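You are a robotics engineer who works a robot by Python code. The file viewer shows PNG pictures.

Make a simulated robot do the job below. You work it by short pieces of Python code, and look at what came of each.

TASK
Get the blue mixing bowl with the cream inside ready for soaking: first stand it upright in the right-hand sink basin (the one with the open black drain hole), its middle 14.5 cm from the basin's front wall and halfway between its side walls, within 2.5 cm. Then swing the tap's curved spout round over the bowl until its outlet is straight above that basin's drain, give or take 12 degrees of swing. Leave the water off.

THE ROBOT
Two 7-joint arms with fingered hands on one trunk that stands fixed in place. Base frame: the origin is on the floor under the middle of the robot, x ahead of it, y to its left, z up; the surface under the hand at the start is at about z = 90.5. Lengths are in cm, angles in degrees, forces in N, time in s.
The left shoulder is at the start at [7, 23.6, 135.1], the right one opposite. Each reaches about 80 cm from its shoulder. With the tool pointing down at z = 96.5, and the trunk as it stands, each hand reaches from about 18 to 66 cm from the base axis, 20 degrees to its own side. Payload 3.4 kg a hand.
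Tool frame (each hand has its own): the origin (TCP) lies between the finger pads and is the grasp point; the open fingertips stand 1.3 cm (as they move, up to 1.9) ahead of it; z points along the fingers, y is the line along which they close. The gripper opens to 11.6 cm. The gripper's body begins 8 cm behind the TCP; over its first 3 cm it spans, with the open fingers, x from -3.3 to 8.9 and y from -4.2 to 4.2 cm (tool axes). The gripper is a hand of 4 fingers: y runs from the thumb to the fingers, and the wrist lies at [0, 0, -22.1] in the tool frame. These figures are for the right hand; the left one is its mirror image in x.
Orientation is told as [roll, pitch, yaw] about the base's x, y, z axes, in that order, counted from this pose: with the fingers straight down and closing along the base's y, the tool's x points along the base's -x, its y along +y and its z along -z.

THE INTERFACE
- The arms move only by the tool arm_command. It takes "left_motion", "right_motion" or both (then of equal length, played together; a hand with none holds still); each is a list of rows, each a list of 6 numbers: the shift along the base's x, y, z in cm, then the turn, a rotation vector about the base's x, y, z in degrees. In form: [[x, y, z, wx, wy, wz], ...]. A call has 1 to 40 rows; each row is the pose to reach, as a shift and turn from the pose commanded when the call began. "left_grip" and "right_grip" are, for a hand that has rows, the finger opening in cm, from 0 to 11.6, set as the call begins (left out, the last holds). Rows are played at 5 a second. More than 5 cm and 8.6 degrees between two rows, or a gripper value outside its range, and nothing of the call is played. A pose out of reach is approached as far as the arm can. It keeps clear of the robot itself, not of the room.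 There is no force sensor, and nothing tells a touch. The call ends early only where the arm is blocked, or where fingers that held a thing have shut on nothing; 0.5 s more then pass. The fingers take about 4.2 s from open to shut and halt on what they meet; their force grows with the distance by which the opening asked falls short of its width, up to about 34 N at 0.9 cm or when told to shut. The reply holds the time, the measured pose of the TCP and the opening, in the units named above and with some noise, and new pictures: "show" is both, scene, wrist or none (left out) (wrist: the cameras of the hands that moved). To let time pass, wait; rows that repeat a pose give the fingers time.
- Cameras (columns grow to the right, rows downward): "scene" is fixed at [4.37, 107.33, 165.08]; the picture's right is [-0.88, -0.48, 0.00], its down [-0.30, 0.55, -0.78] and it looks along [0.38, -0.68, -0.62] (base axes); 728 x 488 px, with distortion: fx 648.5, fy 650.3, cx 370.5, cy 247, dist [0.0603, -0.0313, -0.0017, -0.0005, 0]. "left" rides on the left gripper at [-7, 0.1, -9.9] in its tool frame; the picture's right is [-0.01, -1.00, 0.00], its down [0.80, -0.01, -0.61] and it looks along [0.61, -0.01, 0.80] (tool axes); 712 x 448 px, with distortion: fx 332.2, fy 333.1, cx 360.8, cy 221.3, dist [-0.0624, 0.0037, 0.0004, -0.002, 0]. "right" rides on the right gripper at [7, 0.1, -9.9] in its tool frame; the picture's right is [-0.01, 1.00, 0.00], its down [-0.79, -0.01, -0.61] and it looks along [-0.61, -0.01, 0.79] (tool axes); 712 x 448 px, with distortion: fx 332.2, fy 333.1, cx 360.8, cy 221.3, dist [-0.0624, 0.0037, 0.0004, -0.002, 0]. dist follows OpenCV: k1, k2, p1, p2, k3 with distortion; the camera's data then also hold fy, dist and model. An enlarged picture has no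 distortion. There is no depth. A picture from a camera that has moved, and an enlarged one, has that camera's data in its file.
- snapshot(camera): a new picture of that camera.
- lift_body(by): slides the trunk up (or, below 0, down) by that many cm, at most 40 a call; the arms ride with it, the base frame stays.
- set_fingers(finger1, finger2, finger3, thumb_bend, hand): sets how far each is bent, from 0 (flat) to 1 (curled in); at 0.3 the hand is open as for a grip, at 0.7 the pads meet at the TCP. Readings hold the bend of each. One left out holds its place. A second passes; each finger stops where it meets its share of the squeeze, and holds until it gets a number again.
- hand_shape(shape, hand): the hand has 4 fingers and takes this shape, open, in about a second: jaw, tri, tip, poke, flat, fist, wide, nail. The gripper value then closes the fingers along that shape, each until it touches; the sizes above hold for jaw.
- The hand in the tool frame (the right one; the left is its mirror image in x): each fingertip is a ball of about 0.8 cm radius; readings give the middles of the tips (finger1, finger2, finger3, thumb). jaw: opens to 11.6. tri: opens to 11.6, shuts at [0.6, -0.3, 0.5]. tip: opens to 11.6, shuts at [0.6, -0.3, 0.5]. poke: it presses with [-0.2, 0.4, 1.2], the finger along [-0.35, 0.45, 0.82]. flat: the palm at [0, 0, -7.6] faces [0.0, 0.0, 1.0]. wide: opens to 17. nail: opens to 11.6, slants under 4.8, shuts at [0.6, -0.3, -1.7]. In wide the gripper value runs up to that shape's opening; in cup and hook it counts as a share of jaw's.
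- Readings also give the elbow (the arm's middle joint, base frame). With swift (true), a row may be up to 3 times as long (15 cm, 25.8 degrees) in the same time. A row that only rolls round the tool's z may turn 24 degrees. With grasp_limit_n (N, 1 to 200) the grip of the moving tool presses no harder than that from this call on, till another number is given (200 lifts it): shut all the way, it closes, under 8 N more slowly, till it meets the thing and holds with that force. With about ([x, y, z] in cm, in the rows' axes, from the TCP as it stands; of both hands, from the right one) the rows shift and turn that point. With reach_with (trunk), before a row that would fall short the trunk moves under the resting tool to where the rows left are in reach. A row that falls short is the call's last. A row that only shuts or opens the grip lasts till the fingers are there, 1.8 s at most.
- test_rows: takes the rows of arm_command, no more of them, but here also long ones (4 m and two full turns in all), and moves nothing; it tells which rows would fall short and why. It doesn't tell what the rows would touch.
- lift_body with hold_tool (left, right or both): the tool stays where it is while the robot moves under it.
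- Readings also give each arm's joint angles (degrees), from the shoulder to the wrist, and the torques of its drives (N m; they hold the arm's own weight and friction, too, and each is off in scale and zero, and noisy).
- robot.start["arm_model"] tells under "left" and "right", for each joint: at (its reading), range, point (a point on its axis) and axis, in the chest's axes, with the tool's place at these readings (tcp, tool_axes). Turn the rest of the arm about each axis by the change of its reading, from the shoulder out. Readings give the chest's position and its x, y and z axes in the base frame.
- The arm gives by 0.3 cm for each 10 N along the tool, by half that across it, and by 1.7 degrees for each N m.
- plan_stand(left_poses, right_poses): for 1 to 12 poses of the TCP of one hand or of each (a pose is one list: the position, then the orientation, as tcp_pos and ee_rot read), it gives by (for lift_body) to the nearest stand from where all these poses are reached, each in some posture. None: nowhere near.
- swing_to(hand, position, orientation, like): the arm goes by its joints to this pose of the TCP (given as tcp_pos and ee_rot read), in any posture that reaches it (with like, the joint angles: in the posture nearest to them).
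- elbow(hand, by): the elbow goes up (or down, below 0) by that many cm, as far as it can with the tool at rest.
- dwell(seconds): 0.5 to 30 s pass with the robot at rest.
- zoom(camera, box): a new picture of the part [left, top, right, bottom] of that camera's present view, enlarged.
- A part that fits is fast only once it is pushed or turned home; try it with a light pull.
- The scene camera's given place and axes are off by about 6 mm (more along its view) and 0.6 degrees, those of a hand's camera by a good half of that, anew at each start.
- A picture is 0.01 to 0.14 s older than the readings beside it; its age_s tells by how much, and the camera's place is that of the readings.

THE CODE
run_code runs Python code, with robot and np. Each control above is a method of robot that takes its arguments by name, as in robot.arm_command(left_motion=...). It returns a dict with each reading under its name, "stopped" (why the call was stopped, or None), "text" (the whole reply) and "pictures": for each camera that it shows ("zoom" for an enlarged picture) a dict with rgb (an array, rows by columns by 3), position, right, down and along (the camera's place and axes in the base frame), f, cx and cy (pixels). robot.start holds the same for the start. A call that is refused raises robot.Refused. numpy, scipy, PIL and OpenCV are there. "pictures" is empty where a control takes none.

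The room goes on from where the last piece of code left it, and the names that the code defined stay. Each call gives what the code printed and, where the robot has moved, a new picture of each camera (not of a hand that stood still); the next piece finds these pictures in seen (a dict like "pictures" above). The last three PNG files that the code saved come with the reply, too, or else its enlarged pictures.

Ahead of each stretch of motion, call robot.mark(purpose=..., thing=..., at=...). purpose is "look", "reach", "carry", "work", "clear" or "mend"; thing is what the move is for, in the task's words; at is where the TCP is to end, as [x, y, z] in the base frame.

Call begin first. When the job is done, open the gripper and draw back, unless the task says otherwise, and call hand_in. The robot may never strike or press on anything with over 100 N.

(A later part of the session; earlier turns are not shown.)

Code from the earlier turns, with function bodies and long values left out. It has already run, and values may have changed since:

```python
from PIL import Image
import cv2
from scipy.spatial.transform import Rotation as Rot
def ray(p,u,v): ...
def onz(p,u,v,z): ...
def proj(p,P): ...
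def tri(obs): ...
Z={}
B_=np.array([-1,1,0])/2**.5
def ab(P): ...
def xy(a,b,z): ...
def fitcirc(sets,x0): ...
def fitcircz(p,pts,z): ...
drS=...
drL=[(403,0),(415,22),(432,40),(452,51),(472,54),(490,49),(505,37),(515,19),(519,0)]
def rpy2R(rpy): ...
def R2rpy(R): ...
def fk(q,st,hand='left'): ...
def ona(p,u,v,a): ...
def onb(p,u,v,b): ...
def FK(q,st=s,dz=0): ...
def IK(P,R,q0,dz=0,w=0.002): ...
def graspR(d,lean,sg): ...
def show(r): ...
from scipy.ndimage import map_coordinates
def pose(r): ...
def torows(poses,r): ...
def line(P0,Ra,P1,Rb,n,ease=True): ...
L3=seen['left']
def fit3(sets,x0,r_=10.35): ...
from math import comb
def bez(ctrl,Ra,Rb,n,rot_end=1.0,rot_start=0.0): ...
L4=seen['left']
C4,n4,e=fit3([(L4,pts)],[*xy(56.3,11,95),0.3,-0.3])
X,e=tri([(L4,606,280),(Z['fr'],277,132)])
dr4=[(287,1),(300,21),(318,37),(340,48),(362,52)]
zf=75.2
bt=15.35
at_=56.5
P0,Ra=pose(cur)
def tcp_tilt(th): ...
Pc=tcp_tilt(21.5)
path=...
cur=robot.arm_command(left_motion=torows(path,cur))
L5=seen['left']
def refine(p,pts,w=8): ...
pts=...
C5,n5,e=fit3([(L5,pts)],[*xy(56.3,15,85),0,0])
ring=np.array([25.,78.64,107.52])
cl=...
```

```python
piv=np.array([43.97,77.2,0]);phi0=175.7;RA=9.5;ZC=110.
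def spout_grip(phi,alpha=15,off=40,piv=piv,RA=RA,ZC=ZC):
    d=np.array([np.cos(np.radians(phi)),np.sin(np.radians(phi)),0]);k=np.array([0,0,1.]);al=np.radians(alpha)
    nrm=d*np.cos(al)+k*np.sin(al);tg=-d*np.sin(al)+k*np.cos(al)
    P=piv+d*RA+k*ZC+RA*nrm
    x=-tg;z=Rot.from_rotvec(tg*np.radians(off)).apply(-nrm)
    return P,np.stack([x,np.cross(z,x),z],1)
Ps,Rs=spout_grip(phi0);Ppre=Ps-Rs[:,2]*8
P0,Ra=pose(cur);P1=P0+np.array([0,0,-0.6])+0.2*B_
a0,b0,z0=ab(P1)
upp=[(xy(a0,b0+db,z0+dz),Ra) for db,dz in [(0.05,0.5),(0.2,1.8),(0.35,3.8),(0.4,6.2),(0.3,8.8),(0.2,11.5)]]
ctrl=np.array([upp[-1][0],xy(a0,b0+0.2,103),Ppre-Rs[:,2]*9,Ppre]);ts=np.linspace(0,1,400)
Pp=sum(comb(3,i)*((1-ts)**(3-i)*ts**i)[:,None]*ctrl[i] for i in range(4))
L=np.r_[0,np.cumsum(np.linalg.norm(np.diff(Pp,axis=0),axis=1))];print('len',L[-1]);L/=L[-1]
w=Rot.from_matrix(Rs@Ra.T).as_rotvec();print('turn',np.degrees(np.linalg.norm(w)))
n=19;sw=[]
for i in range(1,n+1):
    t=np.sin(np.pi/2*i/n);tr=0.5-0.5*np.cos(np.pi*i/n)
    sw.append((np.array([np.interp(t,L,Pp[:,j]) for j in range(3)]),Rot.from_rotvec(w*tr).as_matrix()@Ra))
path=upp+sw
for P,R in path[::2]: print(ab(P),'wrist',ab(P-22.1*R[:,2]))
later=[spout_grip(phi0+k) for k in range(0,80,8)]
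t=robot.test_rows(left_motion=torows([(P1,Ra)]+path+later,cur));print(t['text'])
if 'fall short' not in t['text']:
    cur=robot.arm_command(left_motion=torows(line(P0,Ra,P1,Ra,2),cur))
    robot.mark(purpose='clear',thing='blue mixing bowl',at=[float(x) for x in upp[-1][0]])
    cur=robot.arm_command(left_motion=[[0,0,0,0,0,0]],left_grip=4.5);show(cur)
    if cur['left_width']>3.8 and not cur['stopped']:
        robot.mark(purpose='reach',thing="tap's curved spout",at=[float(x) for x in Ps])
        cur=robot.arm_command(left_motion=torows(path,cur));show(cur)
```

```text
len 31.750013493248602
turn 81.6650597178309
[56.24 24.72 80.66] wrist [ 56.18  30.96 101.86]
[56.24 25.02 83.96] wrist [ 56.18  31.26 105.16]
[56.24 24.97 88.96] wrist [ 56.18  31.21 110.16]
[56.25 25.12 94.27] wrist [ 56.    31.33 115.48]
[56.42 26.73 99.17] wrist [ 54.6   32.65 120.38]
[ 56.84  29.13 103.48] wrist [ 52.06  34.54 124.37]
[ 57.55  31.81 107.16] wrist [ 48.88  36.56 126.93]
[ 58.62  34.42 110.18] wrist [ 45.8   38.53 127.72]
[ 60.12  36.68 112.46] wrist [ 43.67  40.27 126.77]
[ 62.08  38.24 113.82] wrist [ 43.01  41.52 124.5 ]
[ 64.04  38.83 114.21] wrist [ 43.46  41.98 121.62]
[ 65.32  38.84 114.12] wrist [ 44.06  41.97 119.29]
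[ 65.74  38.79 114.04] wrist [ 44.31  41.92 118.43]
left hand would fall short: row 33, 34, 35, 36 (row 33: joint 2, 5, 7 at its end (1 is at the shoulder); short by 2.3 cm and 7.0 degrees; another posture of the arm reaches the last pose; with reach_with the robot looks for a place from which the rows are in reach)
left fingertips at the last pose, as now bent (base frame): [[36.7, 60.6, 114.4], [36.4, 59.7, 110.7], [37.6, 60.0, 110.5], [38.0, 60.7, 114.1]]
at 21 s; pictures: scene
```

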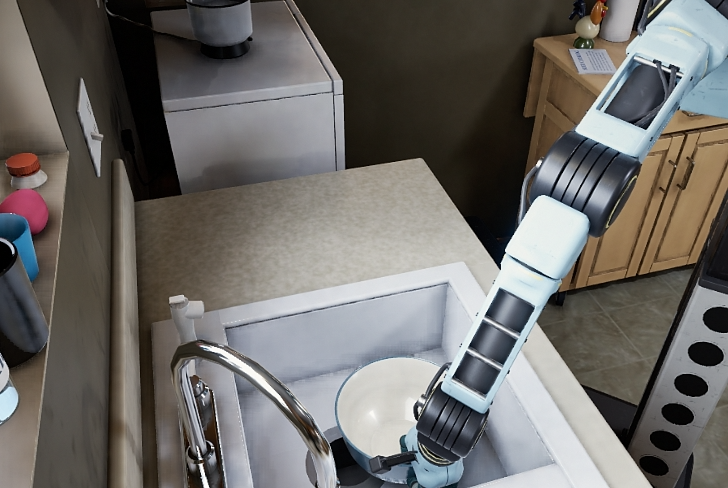

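```python
def approach(Ps,Rs,back=8,n=19):
    Ppre=Ps-Rs[:,2]*back
    ctrl=np.array([upp[-1][0],xy(a0,b0+0.2,103),Ppre-Rs[:,2]*9,Ppre]);ts=np.linspace(0,1,400)
    Pp=sum(comb(3,i)*((1-ts)**(3-i)*ts**i)[:,None]*ctrl[i] for i in range(4))
    L=np.r_[0,np.cumsum(np.linalg.norm(np.diff(Pp,axis=0),axis=1))];L/=L[-1]
    w=Rot.from_matrix(Rs@Ra.T).as_rotvec();sw=[]
    for i in range(1,n+1):
        t=np.sin(np.pi/2*i/n);tr=0.5-0.5*np.cos(np.pi*i/n)
        sw.append((np.array([np.interp(t,L,Pp[:,j]) for j in range(3)]),Rot.from_rotvec(w*tr).as_matrix()@Ra))
    return upp+sw
for al,o1,o2 in [(15,40,40),(15,25,25),(15,55,55),(30,45,45),(45,50,50),(60,50,50),(8,45,20),(8,45,0),(8,45,-20),(8,60,0),(8,70,20),(8,80,30)]:
    Ps,Rs=spout_grip(phi0,al,o1);path=approach(Ps,Rs)
    later=[spout_grip(phi0+k,al,o1+(o2-o1)*k/72) for k in range(0,80,8)]
    Pe,Re=later[-1];later+=[(Pe-Re[:,2]*5,Re),(Pe-Re[:,2]*10+np.array([0,0,3]),Re)]
    t=robot.test_rows(left_motion=torows([(P1,Ra)]+path+later,cur));print(al,o1,o2,t['text'].split('\n')[0][:230])
    q=np.array(cur['left_joint angles']);qs=[]
    for P,R in path+later: q,e=IK(P,R,q);qs.append(q)
    print('   ',qs[25].round(),qs[34].round())
```

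```text
15 40 40 left hand would fall short: row 33, 34, 35, 36, 37, 38 (row 33: joint 2, 5, 7 at its end (1 is at the shoulder); short by 2.3 cm and 7.0 degrees; another posture of the arm reaches the last pose; with reach_with the robot looks fo
    [ 144.  143. -116.   69.  -62.   28. -172.] [  96.   65. -137.   85.   42. -106. -140.]
15 25 25 left hand would fall short: row 33, 34, 35, 36, 37, 38 (row 33: joint 2, 7 at its end (1 is at the shoulder); short by 0.3 cm and 1.0 degrees; another posture of the arm reaches the last pose; with reach_with the robot looks for a
    [ 166.  139.  -98.   54.  -90.   63. -172.] [ 104.   77. -142.  101.   25. -101. -141.]
15 55 55 left hand would fall short: row 38 (row 38: joint 3, 6 at its end (1 is at the shoulder); short by 5.0 cm and 0.0 degrees; another posture of the arm reaches the last pose; with reach_with the robot looks for a place from which th
    [  83.  115. -131.   81.  -59.  -37. -113.] [  78.   57. -116.   64.   44. -114. -148.]
30 45 45 left hand would fall short: row 30, 31, 32, 33, 34, 35, 36, 37, 38 (row 30: joint 5 at its end (1 is at the shoulder); short by 2.4 cm and 8.0 degrees; another posture of the arm reaches the last pose; with reach_with the robot lo
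    [  97.  126. -119.   82.  -64.   -2. -136.] [  71.   71.  -91.   80.   34. -113. -168.]
45 50 50 every row is in reach
    [  -1.  121.  -73.   88.  -39.  -26. -115.] [ -60.  135.    6.   69.   90.  -87. -172.]
60 50 50 every row is in reach
    [  35.  117.  -77.   87. -139.   21.  -48.] [  64.   58.  -56.   47. -158.  115.  -35.]
8 45 20 left hand would fall short: row 33, 34, 35, 36, 37, 38 (row 33: the arm would meet the robot's body; short by 1.9 cm and 4.0 degrees; another posture of the arm reaches the last pose; with reach_with the robot looks for a place fr
    [ 149.  147. -116.   70.  -62.   23. -172.] [  97.   76. -142.  102.   17. -102. -133.]
8 45 0 left hand would fall short: row 34, 35, 36, 37, 38 (row 34: the arm would meet the robot's body; short by 1.2 cm and 1.0 degrees; another posture of the arm reaches the last pose; with reach_with the robot looks for a place from w
    [ 149.  147. -116.   70.  -62.   23. -172.] [ 103.   95. -147.  113.  -12.  -86. -140.]
8 45 -20 left hand would fall short: row 37, 38 (row 37: the arm would meet the robot's body; short by 1.9 cm and 0.0 degrees; the last pose is in reach with the trunk moved by 5.0 cm; with reach_with the robot looks for a place from which
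    [ 149.  147. -116.   70.  -62.   23. -172.] [ 110.  120. -147.  114.  -40.  -55. -145.]
8 60 0 every row is in reach
    [  76.  107. -136.   79.  -48.  -51. -106.] [  82.   93. -127.  113.  -10.  -87. -138.]
8 70 20 left hand would fall short: row 38 (row 38: joint 6, 7 at its end (1 is at the shoulder); short by 6.5 cm and 0.0 degrees; another posture of the arm reaches the last pose; with reach_with the robot looks for a place from which th
    [  26.   99.  -95.   82.  -24.  -62. -109.] [  41.   80.  -78.  102.    4. -104. -144.]
8 80 30 every row is in reach
    [ -10.   97.  -59.   82.   -9.  -68. -116.] [  18.   69.  -44.   93.   -4. -111. -156.]
at 21 s; pictures: scene
```

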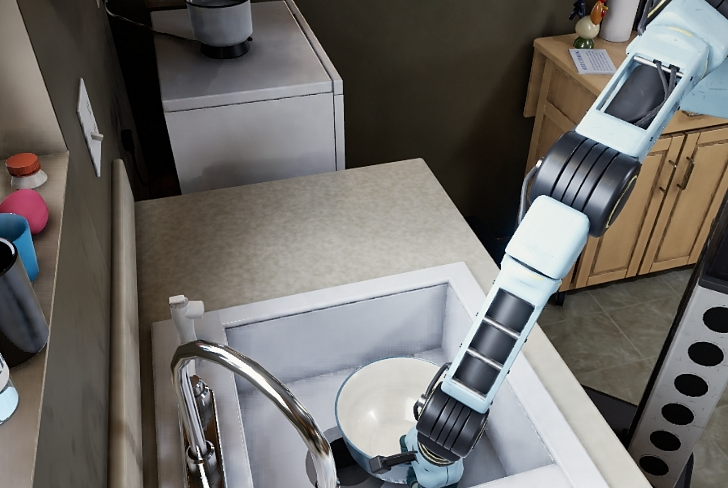

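```python
Ps,Rs=spout_grip(phi0,8,60);path=approach(Ps,Rs)
for P,R in path[5::2]: print(ab(P),'wrist',ab(P-22.1*R[:,2]),'cam',ab(P+R@np.array([-7.5,0,-9.5])))
def spoutpts(phi):
    d=np.array([np.cos(np.radians(phi)),np.sin(np.radians(phi)),0]);k=np.array([0,0,1.])
    return np.array([piv+k*z for z in np.arange(92,ZC,1.)]+[piv+d*RA*(1-np.cos(t))+k*(ZC+RA*np.sin(t)) for t in np.linspace(0,np.pi,30)]+[piv+d*2*RA+k*z for z in np.arange(ZC,104,-1.)])
sp=spoutpts(phi0)
hp=np.array([[x,y,z] for x in(-1.9,1.9) for y,z in[(3.05,.5),(-3.05,.5),(5.3,-3.3),(-5.3,-3.3)]]+[[-7.5,0,-9.5]])
cl_=min(np.linalg.norm((P+hp@R.T)[:,None]-sp[None],axis=2).min() for P,R in path);print('least distance to spout',cl_)
if cl_>4:
    cur=robot.arm_command(left_motion=torows(line(P0,Ra,P1,Ra,2),cur))
    robot.mark(purpose='clear',thing='blue mixing bowl',at=[float(x) for x in upp[-1][0]])
    cur=robot.arm_command(left_motion=[[0,0,0,0,0,0]],left_grip=4.5);show(cur)
    if cur['left_width']>3.8 and not cur['stopped']:
        robot.mark(purpose='reach',thing="tap's curved spout",at=[float(x) for x in Ps])
        cur=robot.arm_command(left_motion=torows(path,cur));show(cur)
```

```text
[56.24 24.87 91.66] wrist [ 56.18  31.11 112.86] cam [ 63.71  27.53 100.8 ]
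[56.28 25.4  96.29] wrist [ 55.34  31.37 117.54] cam [ 63.37  27.99 105.75]
[ 56.52  26.78 100.59] wrist [ 53.01  31.94 121.79] cam [ 62.42  29.16 110.89]
[ 57.07  28.72 104.37] wrist [ 49.69  32.52 124.85] cam [ 60.96  30.65 115.67]
[ 58.04  30.88 107.48] wrist [ 46.19  32.93 126.03] cam [ 59.28  32.11 119.46]
[ 59.5   32.95 109.8 ] wrist [ 43.51  33.09 125.05] cam [ 57.8   33.26 121.78]
[ 61.36  34.61 111.21] wrist [ 42.3   33.   122.27] cam [ 56.93  33.92 122.45]
[ 63.24  35.64 111.79] wrist [ 42.44  32.71 118.66] cam [ 56.69  34.06 121.85]
[ 64.67  36.12 111.91] wrist [ 43.19  32.36 115.47] cam [ 56.76  33.9  120.8 ]
[ 65.42  36.3  111.89] wrist [ 43.78  32.16 113.65] cam [ 56.87  33.75 120.07]
least distance to spout 8.121703117383701
stopped None
clock 24.0
left_tcp_pos [22.41, 57.37, 80.24]
left_ee_rot [-16.6, -0.3, 44.9]
left_width 4.46
left_bend [0.54, 0.55, 0.55, 0.55]
left_fingertips [[-1.91, 3.1, 0.46], [1.88, 3.12, 0.4], [1.96, -2.99, 0.55], [-1.74, -2.97, 0.51]]
left_joint angles [27.4, 67.0, -112.3, 38.2, 10.7, 43.5, -134.2]
left_joint torques [2.69, 11.19, 0.99, -3.64, 0.18, 0.24, -0.05]
left_elbow [12.25, 47.68, 123.34]
right_tcp_pos [43.16, 2.84, 139.36]
chest position [0.31, -4.82, 135.68]
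chest axes [[1.0, 0.0001, -0.002], [0.0, 0.9994, 0.0359], [0.002, -0.0359, 0.9994]]
stopped None
clock 30.1
left_tcp_pos [20.8, 71.83, 111.98]
left_ee_rot [56.1, -81.6, -1.0]
left_width 4.46
left_bend [0.54, 0.55, 0.55, 0.55]
left_fingertips [[-1.91, 3.1, 0.46], [1.88, 3.12, 0.4], [1.96, -2.99, 0.55], [-1.74, -2.97, 0.51]]
left_joint angles [36.4, 110.4, -113.7, 99.7, -42.4, -69.1, -101.4]
left_joint torques [-0.76, 10.8, 2.42, -1.95, -0.07, -0.92, -0.06]
left_elbow [2.06, 50.13, 139.88]
right_tcp_pos [43.15, 2.74, 139.36]
chest position [0.2, -4.9, 135.44]
chest axes [[1.0, 0.0001, -0.0015], [0.0, 0.9994, 0.0359], [0.0015, -0.0359, 0.9994]]
at 30 s; pictures: scene, left
```

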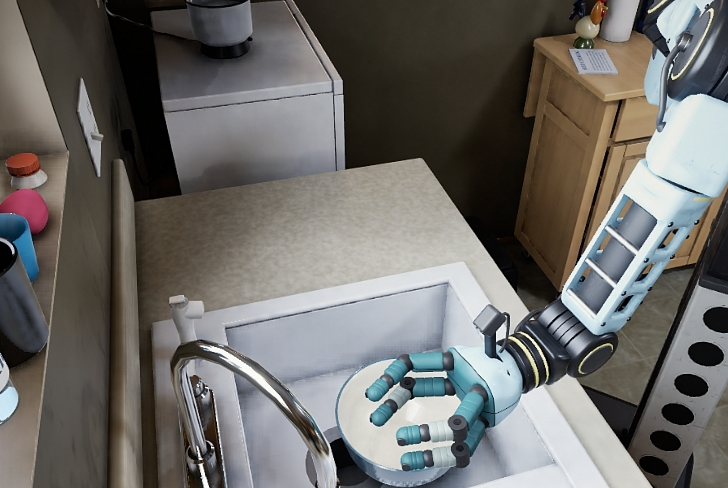

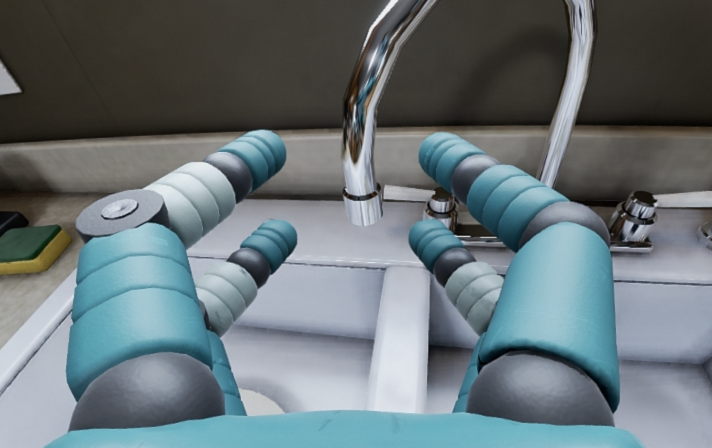

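```python
L6=seen['left'];S6=seen['scene'];st6=cur
X,e=tri([(L6,361,193),(Z['dr'],327,470),(Z['l_sink'],36,143)]);print('ring',X,ab(X),e)
X2,e=tri([(L6,361,193),(Z['l_sink'],36,143)]);print('ring hand only',X2,ab(X2),e)
def vline(obs):
    A=[];b=[]
    for p,u,v in obs:
        o,r=ray(p,u,v);n=np.array([-r[1],r[0]]);n/=np.linalg.norm(n);A.append(n);b.append(n@o[:2])
    x=np.linalg.lstsq(np.array(A),np.array(b),rcond=None)[0];return np.array([*x,0]),np.array(A)@x-np.array(b)
pv,e=vline([(L6,548,180),(L6,560,135),(L6,572,90),(Z['tap'],186,398),(Z['tap'],168,330),(Z['tap'],150,262)]);print('pivot',pv,ab(pv),e)
print('plate front ends',ab(onz(L6,652,252,91.4)),ab(onz(L6,470,246,91.4)),'handles',ab(ona(L6,441,200,85.3)),ab(ona(L6,641,200,85.3)))
print('back wall',ab(onz(L6,386,268,90.6)),ab(onz(L6,620,281,90.6)),ab(onz(L6,705,284,90.6)))
o=cv2.resize(L6['rgb'],None,fx=2,fy=2)
for u,v in proj(L6,spoutpts(phi0)): cv2.circle(o,(int(2*u),int(2*v)),3,(255,0,0),-1)
Image.fromarray(o).save('o.png')
Z['placed']=robot.zoom(camera='scene',box=[300,335,530,488])['pictures']['zoom'];Image.fromarray(Z['placed']['rgb']).save('h.png')
```

```text
ring [ 24.92  78.59 107.21] [ 73.19  37.95 107.21] [0.37, 0.13, 0.34]
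ring hand only [ 24.99  79.14 106.73] [ 73.63  38.29 106.73] [0.3, 0.3]
pivot [45.19 76.34  0.  ] [85.93 22.03  0.  ] [ 0.11 -0.02 -0.09 -0.04  0.    0.04]
plate front ends [83.82  9.67 91.4 ] [83.55 28.98 91.4 ] handles [85.3  32.47 96.57] [85.3  12.64 97.25]
back wall [80.29 38.28 90.6 ] [80.29 13.92 90.6 ] [80.41  5.49 90.6 ]
at 30 s; pictures: o.png, h.png
```

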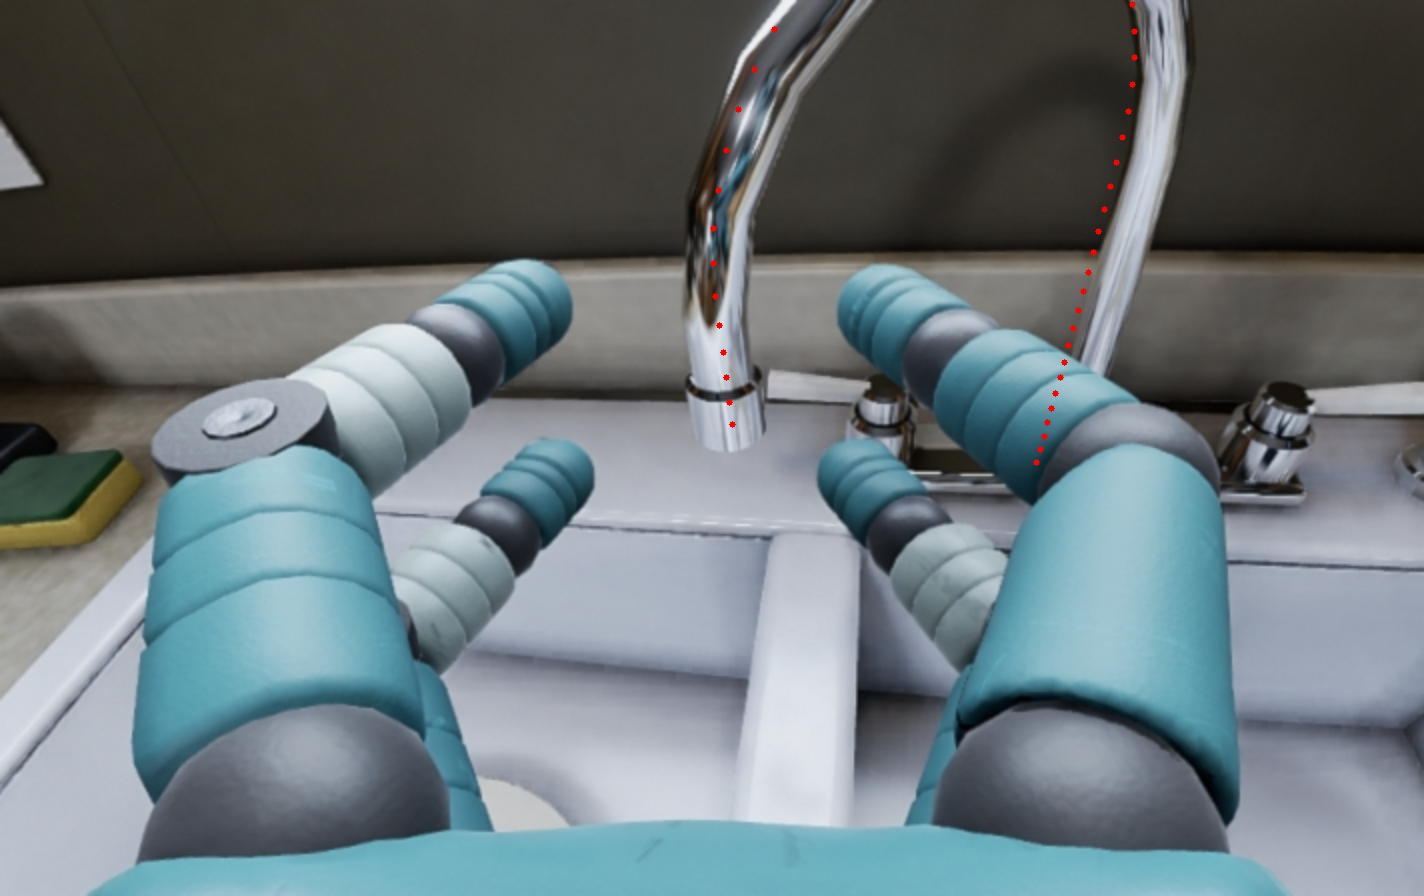

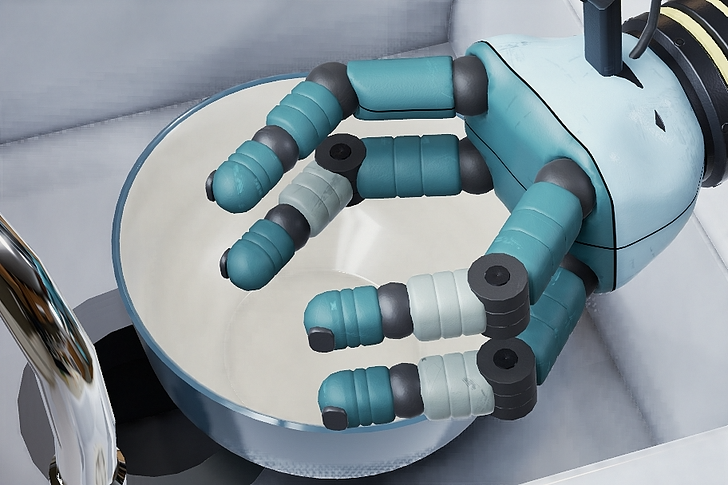

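```python
rimP=[(305,73),(260,79),(215,96),(175,121),(143,153),(121,195),(112,240),(117,285),(135,325),(165,361),(205,393),(255,419),(310,433)]
for z in (84.3,84.8,85.3):
    c,e=fitcircz(Z['placed'],rimP,z);print('bowl',ab([*c[:2],z]),c[2],e)
piv=xy(85.4,22.3,0);d=xy(73.15,38.0,0)-piv;RS=np.linalg.norm(d)-0.1;phi0=np.degrees(np.arctan2(d[1],d[0]))
d=xy(65.3,15.4,0)-piv;phi1=np.degrees(np.arctan2(d[1],d[0]))%360;print(RS,phi0,phi1)
P0,Ra=pose(cur)
def hold(phi,dyaw=12):
    T=piv+RS*np.array([np.cos(np.radians(phi)),np.sin(np.radians(phi)),0])+np.array([0,0,111.2])
    R=Rot.from_euler('z',dyaw*(phi-phi0)/(phi1-phi0),degrees=True).as_matrix()@Ra
    return T+2.1*R[:,2],R
Pg,Rg2=hold(phi0)
inn=line(P0,Ra,Pg,Rg2,8)
arc=[hold(phi0+(phi1+1.5-phi0)*(0.5-0.5*np.cos(np.pi*i/22))) for i in range(1,23)]
Pe,Re=arc[-1]
t=robot.test_rows(left_motion=torows(inn+arc+[(Pe-Re[:,2]*5,Re),(Pe-Re[:,2]*11,Re)],cur));print(t['text'])
if 'fall short' not in t['text']:
    robot.mark(purpose='reach',thing="tap's curved spout",at=[float(x) for x in Pg])
    cur=robot.arm_command(left_motion=torows(inn,cur))
    if not cur['stopped']: cur=robot.arm_command(left_motion=[[0,0,0,0,0,0]],left_grip=0.4,grasp_limit_n=20)
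    show(cur)
```

```text
bowl [56.73 15.06 84.3 ] 10.492710120386793 0.049703368217404294
bowl [56.87 15.42 84.8 ] 10.42776390743065 0.04939572171939986
bowl [57.01 15.77 85.3 ] 10.36281769476382 0.04908807522139466
19.813625988252358 172.96330563720483 243.94650468950903
every row is in reach
left fingertips at the last pose, as now bent (base frame): [[30.4, 51.7, 114.1], [29.9, 51.5, 110.3], [35.5, 49.2, 109.6], [36.0, 49.3, 113.2]]
stopped None
clock 34.3
left_tcp_pos [26.13, 80.35, 110.86]
left_ee_rot [56.0, -81.5, -0.3]
left_width 0.78
left_bend [0.73, 0.72, 0.72, 0.68]
left_fingertips [[-1.96, 0.34, 0.11], [1.89, 0.68, 0.09], [1.96, -0.56, 0.17], [-1.88, -0.79, 0.27]]
left_joint angles [36.1, 97.7, -108.0, 73.1, -40.7, -54.3, -95.4]
left_joint torques [0.47, 14.42, 1.37, -4.41, 0.78, -1.12, 0.01]
left_elbow [5.74, 51.16, 135.37]
right_tcp_pos [43.3, 2.91, 139.26]
chest position [0.35, -4.78, 135.59]
chest axes [[1.0, -0.0003, -0.003], [0.0004, 0.9994, 0.0355], [0.003, -0.0355, 0.9994]]
at 34 s; pictures: scene, left
```

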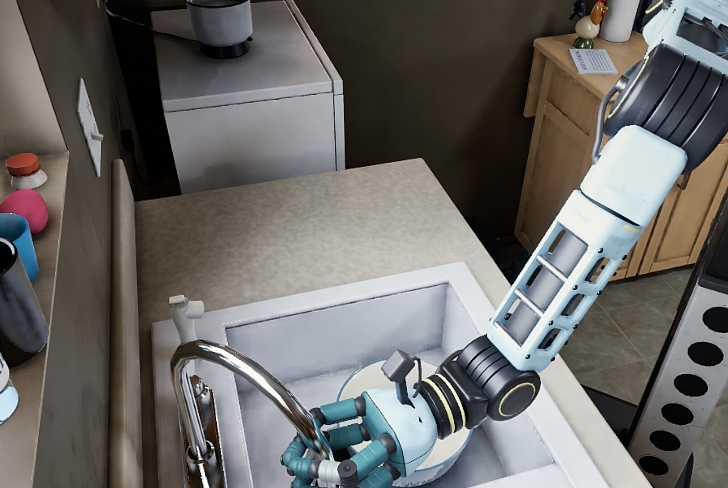

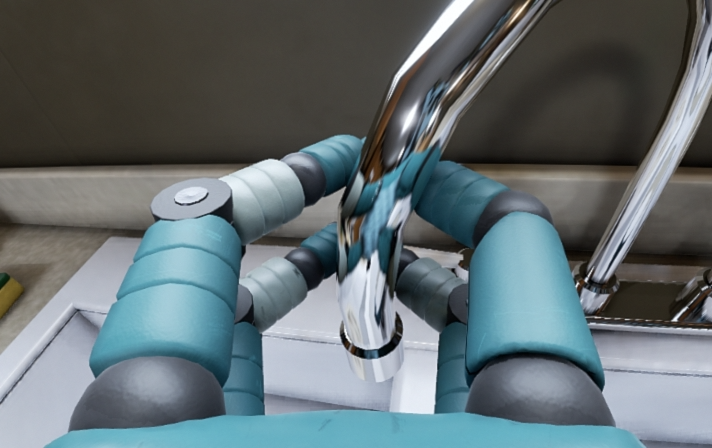

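```python
L7=seen['left'];st7=cur
pv,e=vline([(L6,548,180),(L6,572,90),(L7,600,275),(L7,650,180),(Z['tap'],186,398),(Z['tap'],150,262)]);print('pivot',ab(pv),e)
X,e=tri([(L6,361,193),(L7,371,334)]);print('ring',ab(X),e)
robot.mark(purpose='work',thing="tap's curved spout",at=[float(x) for x in arc[-1][0]])
cur=robot.arm_command(left_motion=torows(arc,cur));show(cur)
```

```text
pivot [85.91 21.89  0.  ] [-0.04 -0.23  0.24  0.08 -0.09 -0.  ]
ring [ 72.62  37.8  107.2 ] [0.12, 0.12]
stopped None
clock 39.3
left_tcp_pos [36.76, 59.98, 111.24]
left_ee_rot [55.3, -81.7, 11.2]
left_width 0.48
left_bend [0.69, 0.7, 0.7, 0.68]
left_fingertips [[-1.89, 0.95, 0.44], [1.85, 0.82, 0.45], [1.9, -0.9, 0.43], [-1.87, -0.88, 0.38]]
left_joint angles [43.8, 91.6, -92.7, 110.8, -12.8, -88.6, -140.5]
left_joint torques [4.38, 7.0, 5.0, 0.99, -1.07, -0.42, -0.03]
left_elbow [8.37, 51.13, 133.66]
right_tcp_pos [43.19, 2.79, 139.35]
chest position [0.22, -4.78, 135.58]
chest axes [[1.0, 0.0002, -0.0019], [-0.0001, 0.9994, 0.0355], [0.0019, -0.0355, 0.9994]]
at 39 s; pictures: scene, left
```

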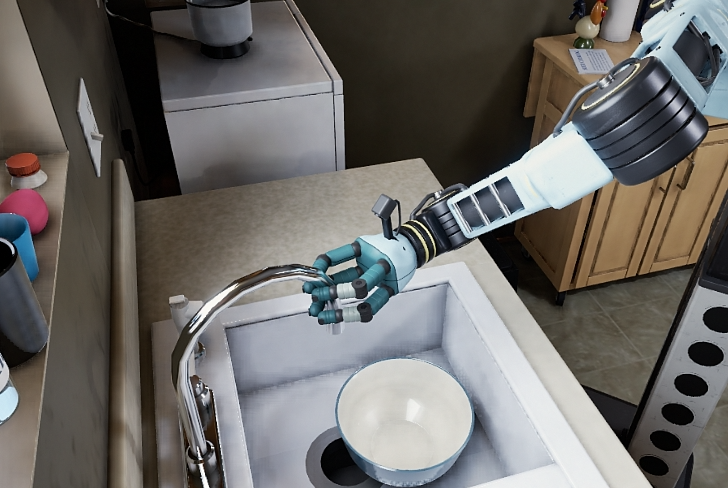

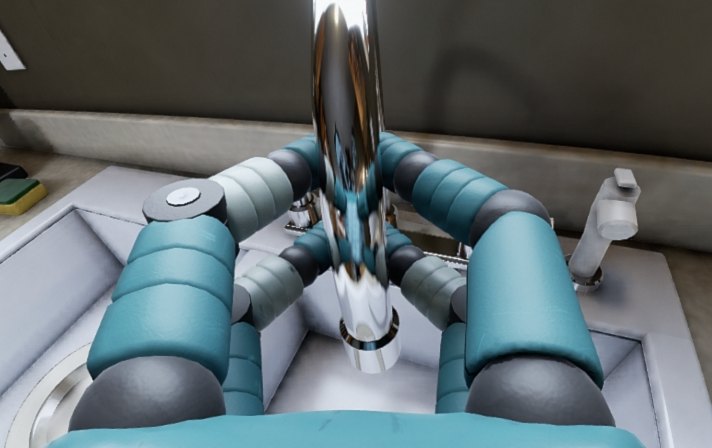

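```python
L8=seen['left'];S8=seen['scene']
X=onz(L8,370,326,107.3);print('ring',ab(X))
for pv_ in (piv,xy(85.9,21.9,0)):
    d=X-pv_;d2=xy(65.4,15.3,0)-pv_;print(np.degrees(np.arctan2(d[1],d[0]))%360,np.degrees(np.arctan2(d2[1],d2[0]))%360)
Y,e=tri([(L8,373,352),(S8,335,331)]);print('outlet',ab(Y),e)
P0,Ra=pose(cur)
for dist,dz in [(11,0),(13,0),(13,-2)]:
    back=line(P0,Ra,P0-Ra[:,2]*dist+np.array([0,0,dz]),Ra,9)
    print(robot.test_rows(left_motion=torows(back,cur))['text'].split('\n')[0], IK(*back[-1],np.array(cur['left_joint angles'])))
Z['sw']=robot.zoom(camera='scene',box=[160,250,520,488])['pictures']['zoom']
```

```text
ring [ 66.21  15.62 107.3 ]
244.20078440270214 244.29004621918875
242.69750118811515 242.84602616202613
outlet [ 66.73  15.68 104.57] [0.34, 0.34]
every row is in reach (array([  41.3 ,   89.71,  -95.18,  129.62,  -15.37, -109.65, -141.19]), np.float64(0.0003215331321584296))
every row is in reach (array([  40.71,   88.34,  -95.68,  132.34,  -16.09, -113.82, -141.45]), np.float64(0.0003828873181041558))
every row is in reach (array([  39.3 ,   85.11,  -96.65,  128.71,  -16.54, -113.99, -139.24]), np.float64(0.0003751505208460966))
at 39 s; pictures: scene, 072_zoom.png
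```

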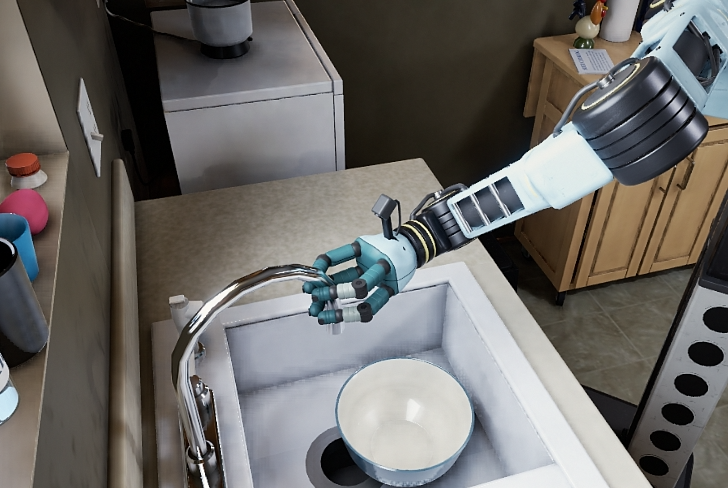

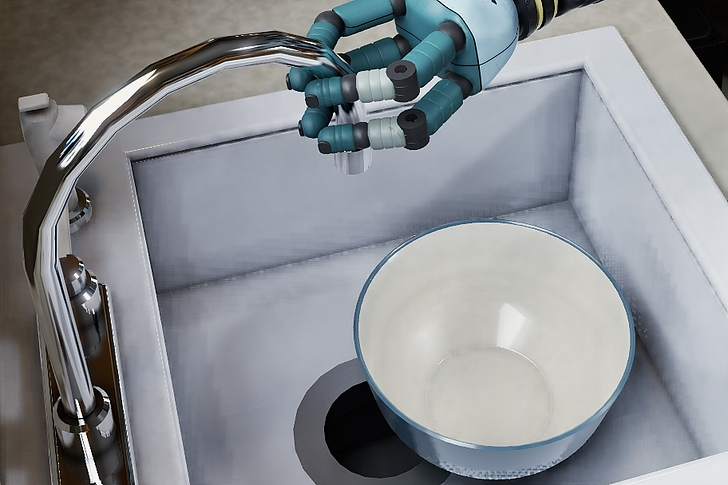

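```python
P0,Ra=pose(cur);Pb=P0-Ra[:,2]*12
robot.mark(purpose='clear',thing="tap's curved spout",at=[float(x) for x in Pb])
cur=robot.arm_command(left_motion=[[0,0,0,0,0,0]],left_grip=4.5)
if cur['left_width']>3.8:
    cur=robot.arm_command(left_motion=torows(line(P0,Ra,Pb,Ra,9),cur),left_grip=9.0)
show(cur)
Z['end']=robot.zoom(camera='scene',box=[160,250,520,488])['pictures']['zoom']
```

```text
stopped None
clock 45.2
left_tcp_pos [32.27, 49.0, 112.2]
left_ee_rot [59.9, -81.8, 7.1]
left_width 9.08
left_bend [0.39, 0.39, 0.39, 0.38]
left_fingertips [[-1.85, 5.26, 0.48], [1.89, 5.35, 0.48], [1.89, -5.28, 0.57], [-1.79, -5.31, 0.5]]
left_joint angles [-43.1, 78.8, -7.2, 130.0, -25.2, -108.8, -151.8]
left_joint torques [2.44, 6.62, 4.22, 2.46, -0.6, -0.58, 0.01]
left_elbow [5.16, 50.31, 128.84]
right_tcp_pos [42.96, 2.8, 139.34]
chest position [0.19, -4.87, 135.6]
chest axes [[1.0, 0.0001, -0.0017], [0.0, 0.9993, 0.0364], [0.0017, -0.0364, 0.9993]]
at 45 s; pictures: scene, left, 076_zoom.png
```

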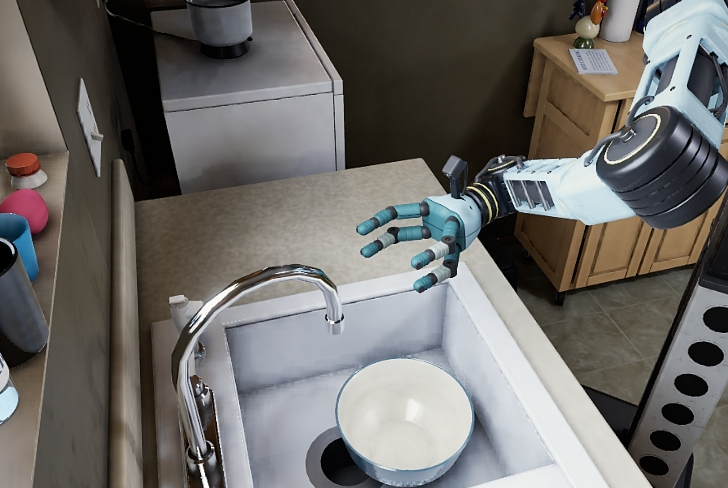

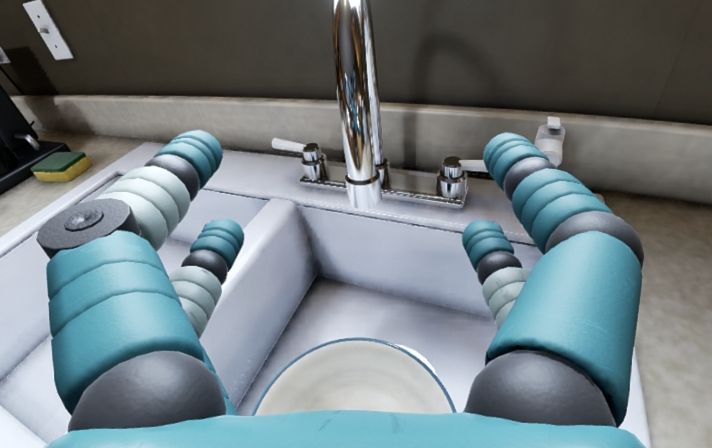

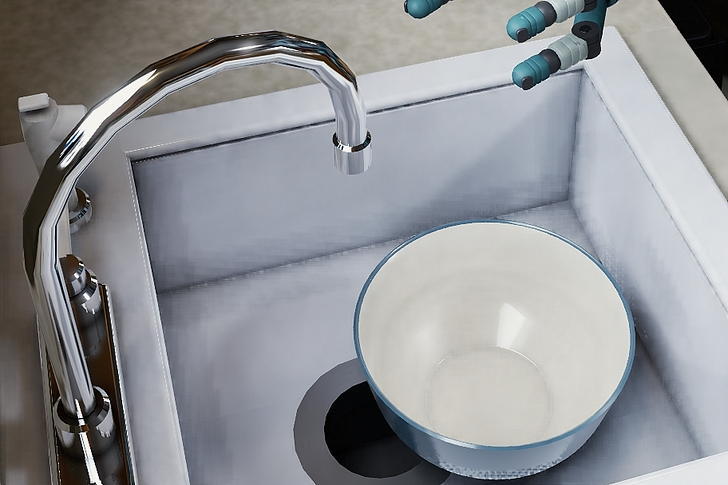

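```python
E=Z['end']
rimE=[(355,325),(364,285),(390,253),(430,230),(485,219),(540,230),(590,257),(622,295),(634,340),(620,388),(585,424),(540,444),(495,449),(445,440),(400,416),(368,376)]
C,n,e=fit3([(E,rimE)],[*xy(56.8,15.4,84.8),0,0],10.42);c=ab(C)
FR=ab(onz(Z['fr'],277,132,90.8));FL=ab(onz(Z['fl'],467,386,90.8))
print('bowl',c,'tilt',np.degrees(np.arccos(n[2])),'from front',c[0]-(FR[0]+FL[0])/2,'off middle',c[1]-(FR[1]+FL[1])/2)
X,e=tri([(E,352,141),(seen['left'],362,179)]);d=X-piv;d2=xy(65.4,15.3,0)-piv
print('outlet',ab(X),e,'swing error',np.degrees(np.arctan2(d[1],d[0])-np.arctan2(d2[1],d2[0])))
```

```text
bowl [56.75 14.88 84.09] tilt 1.1878462381357389 from front 13.993162580426173 off middle -0.02953416887010718
outlet [ 66.88  15.81 106.98] [0.23, 0.23] swing error 0.012226562093904627
at 45 s; pictures: none, as the robot has not moved
```

Request:
hand_in()

```text
Handed in.
```

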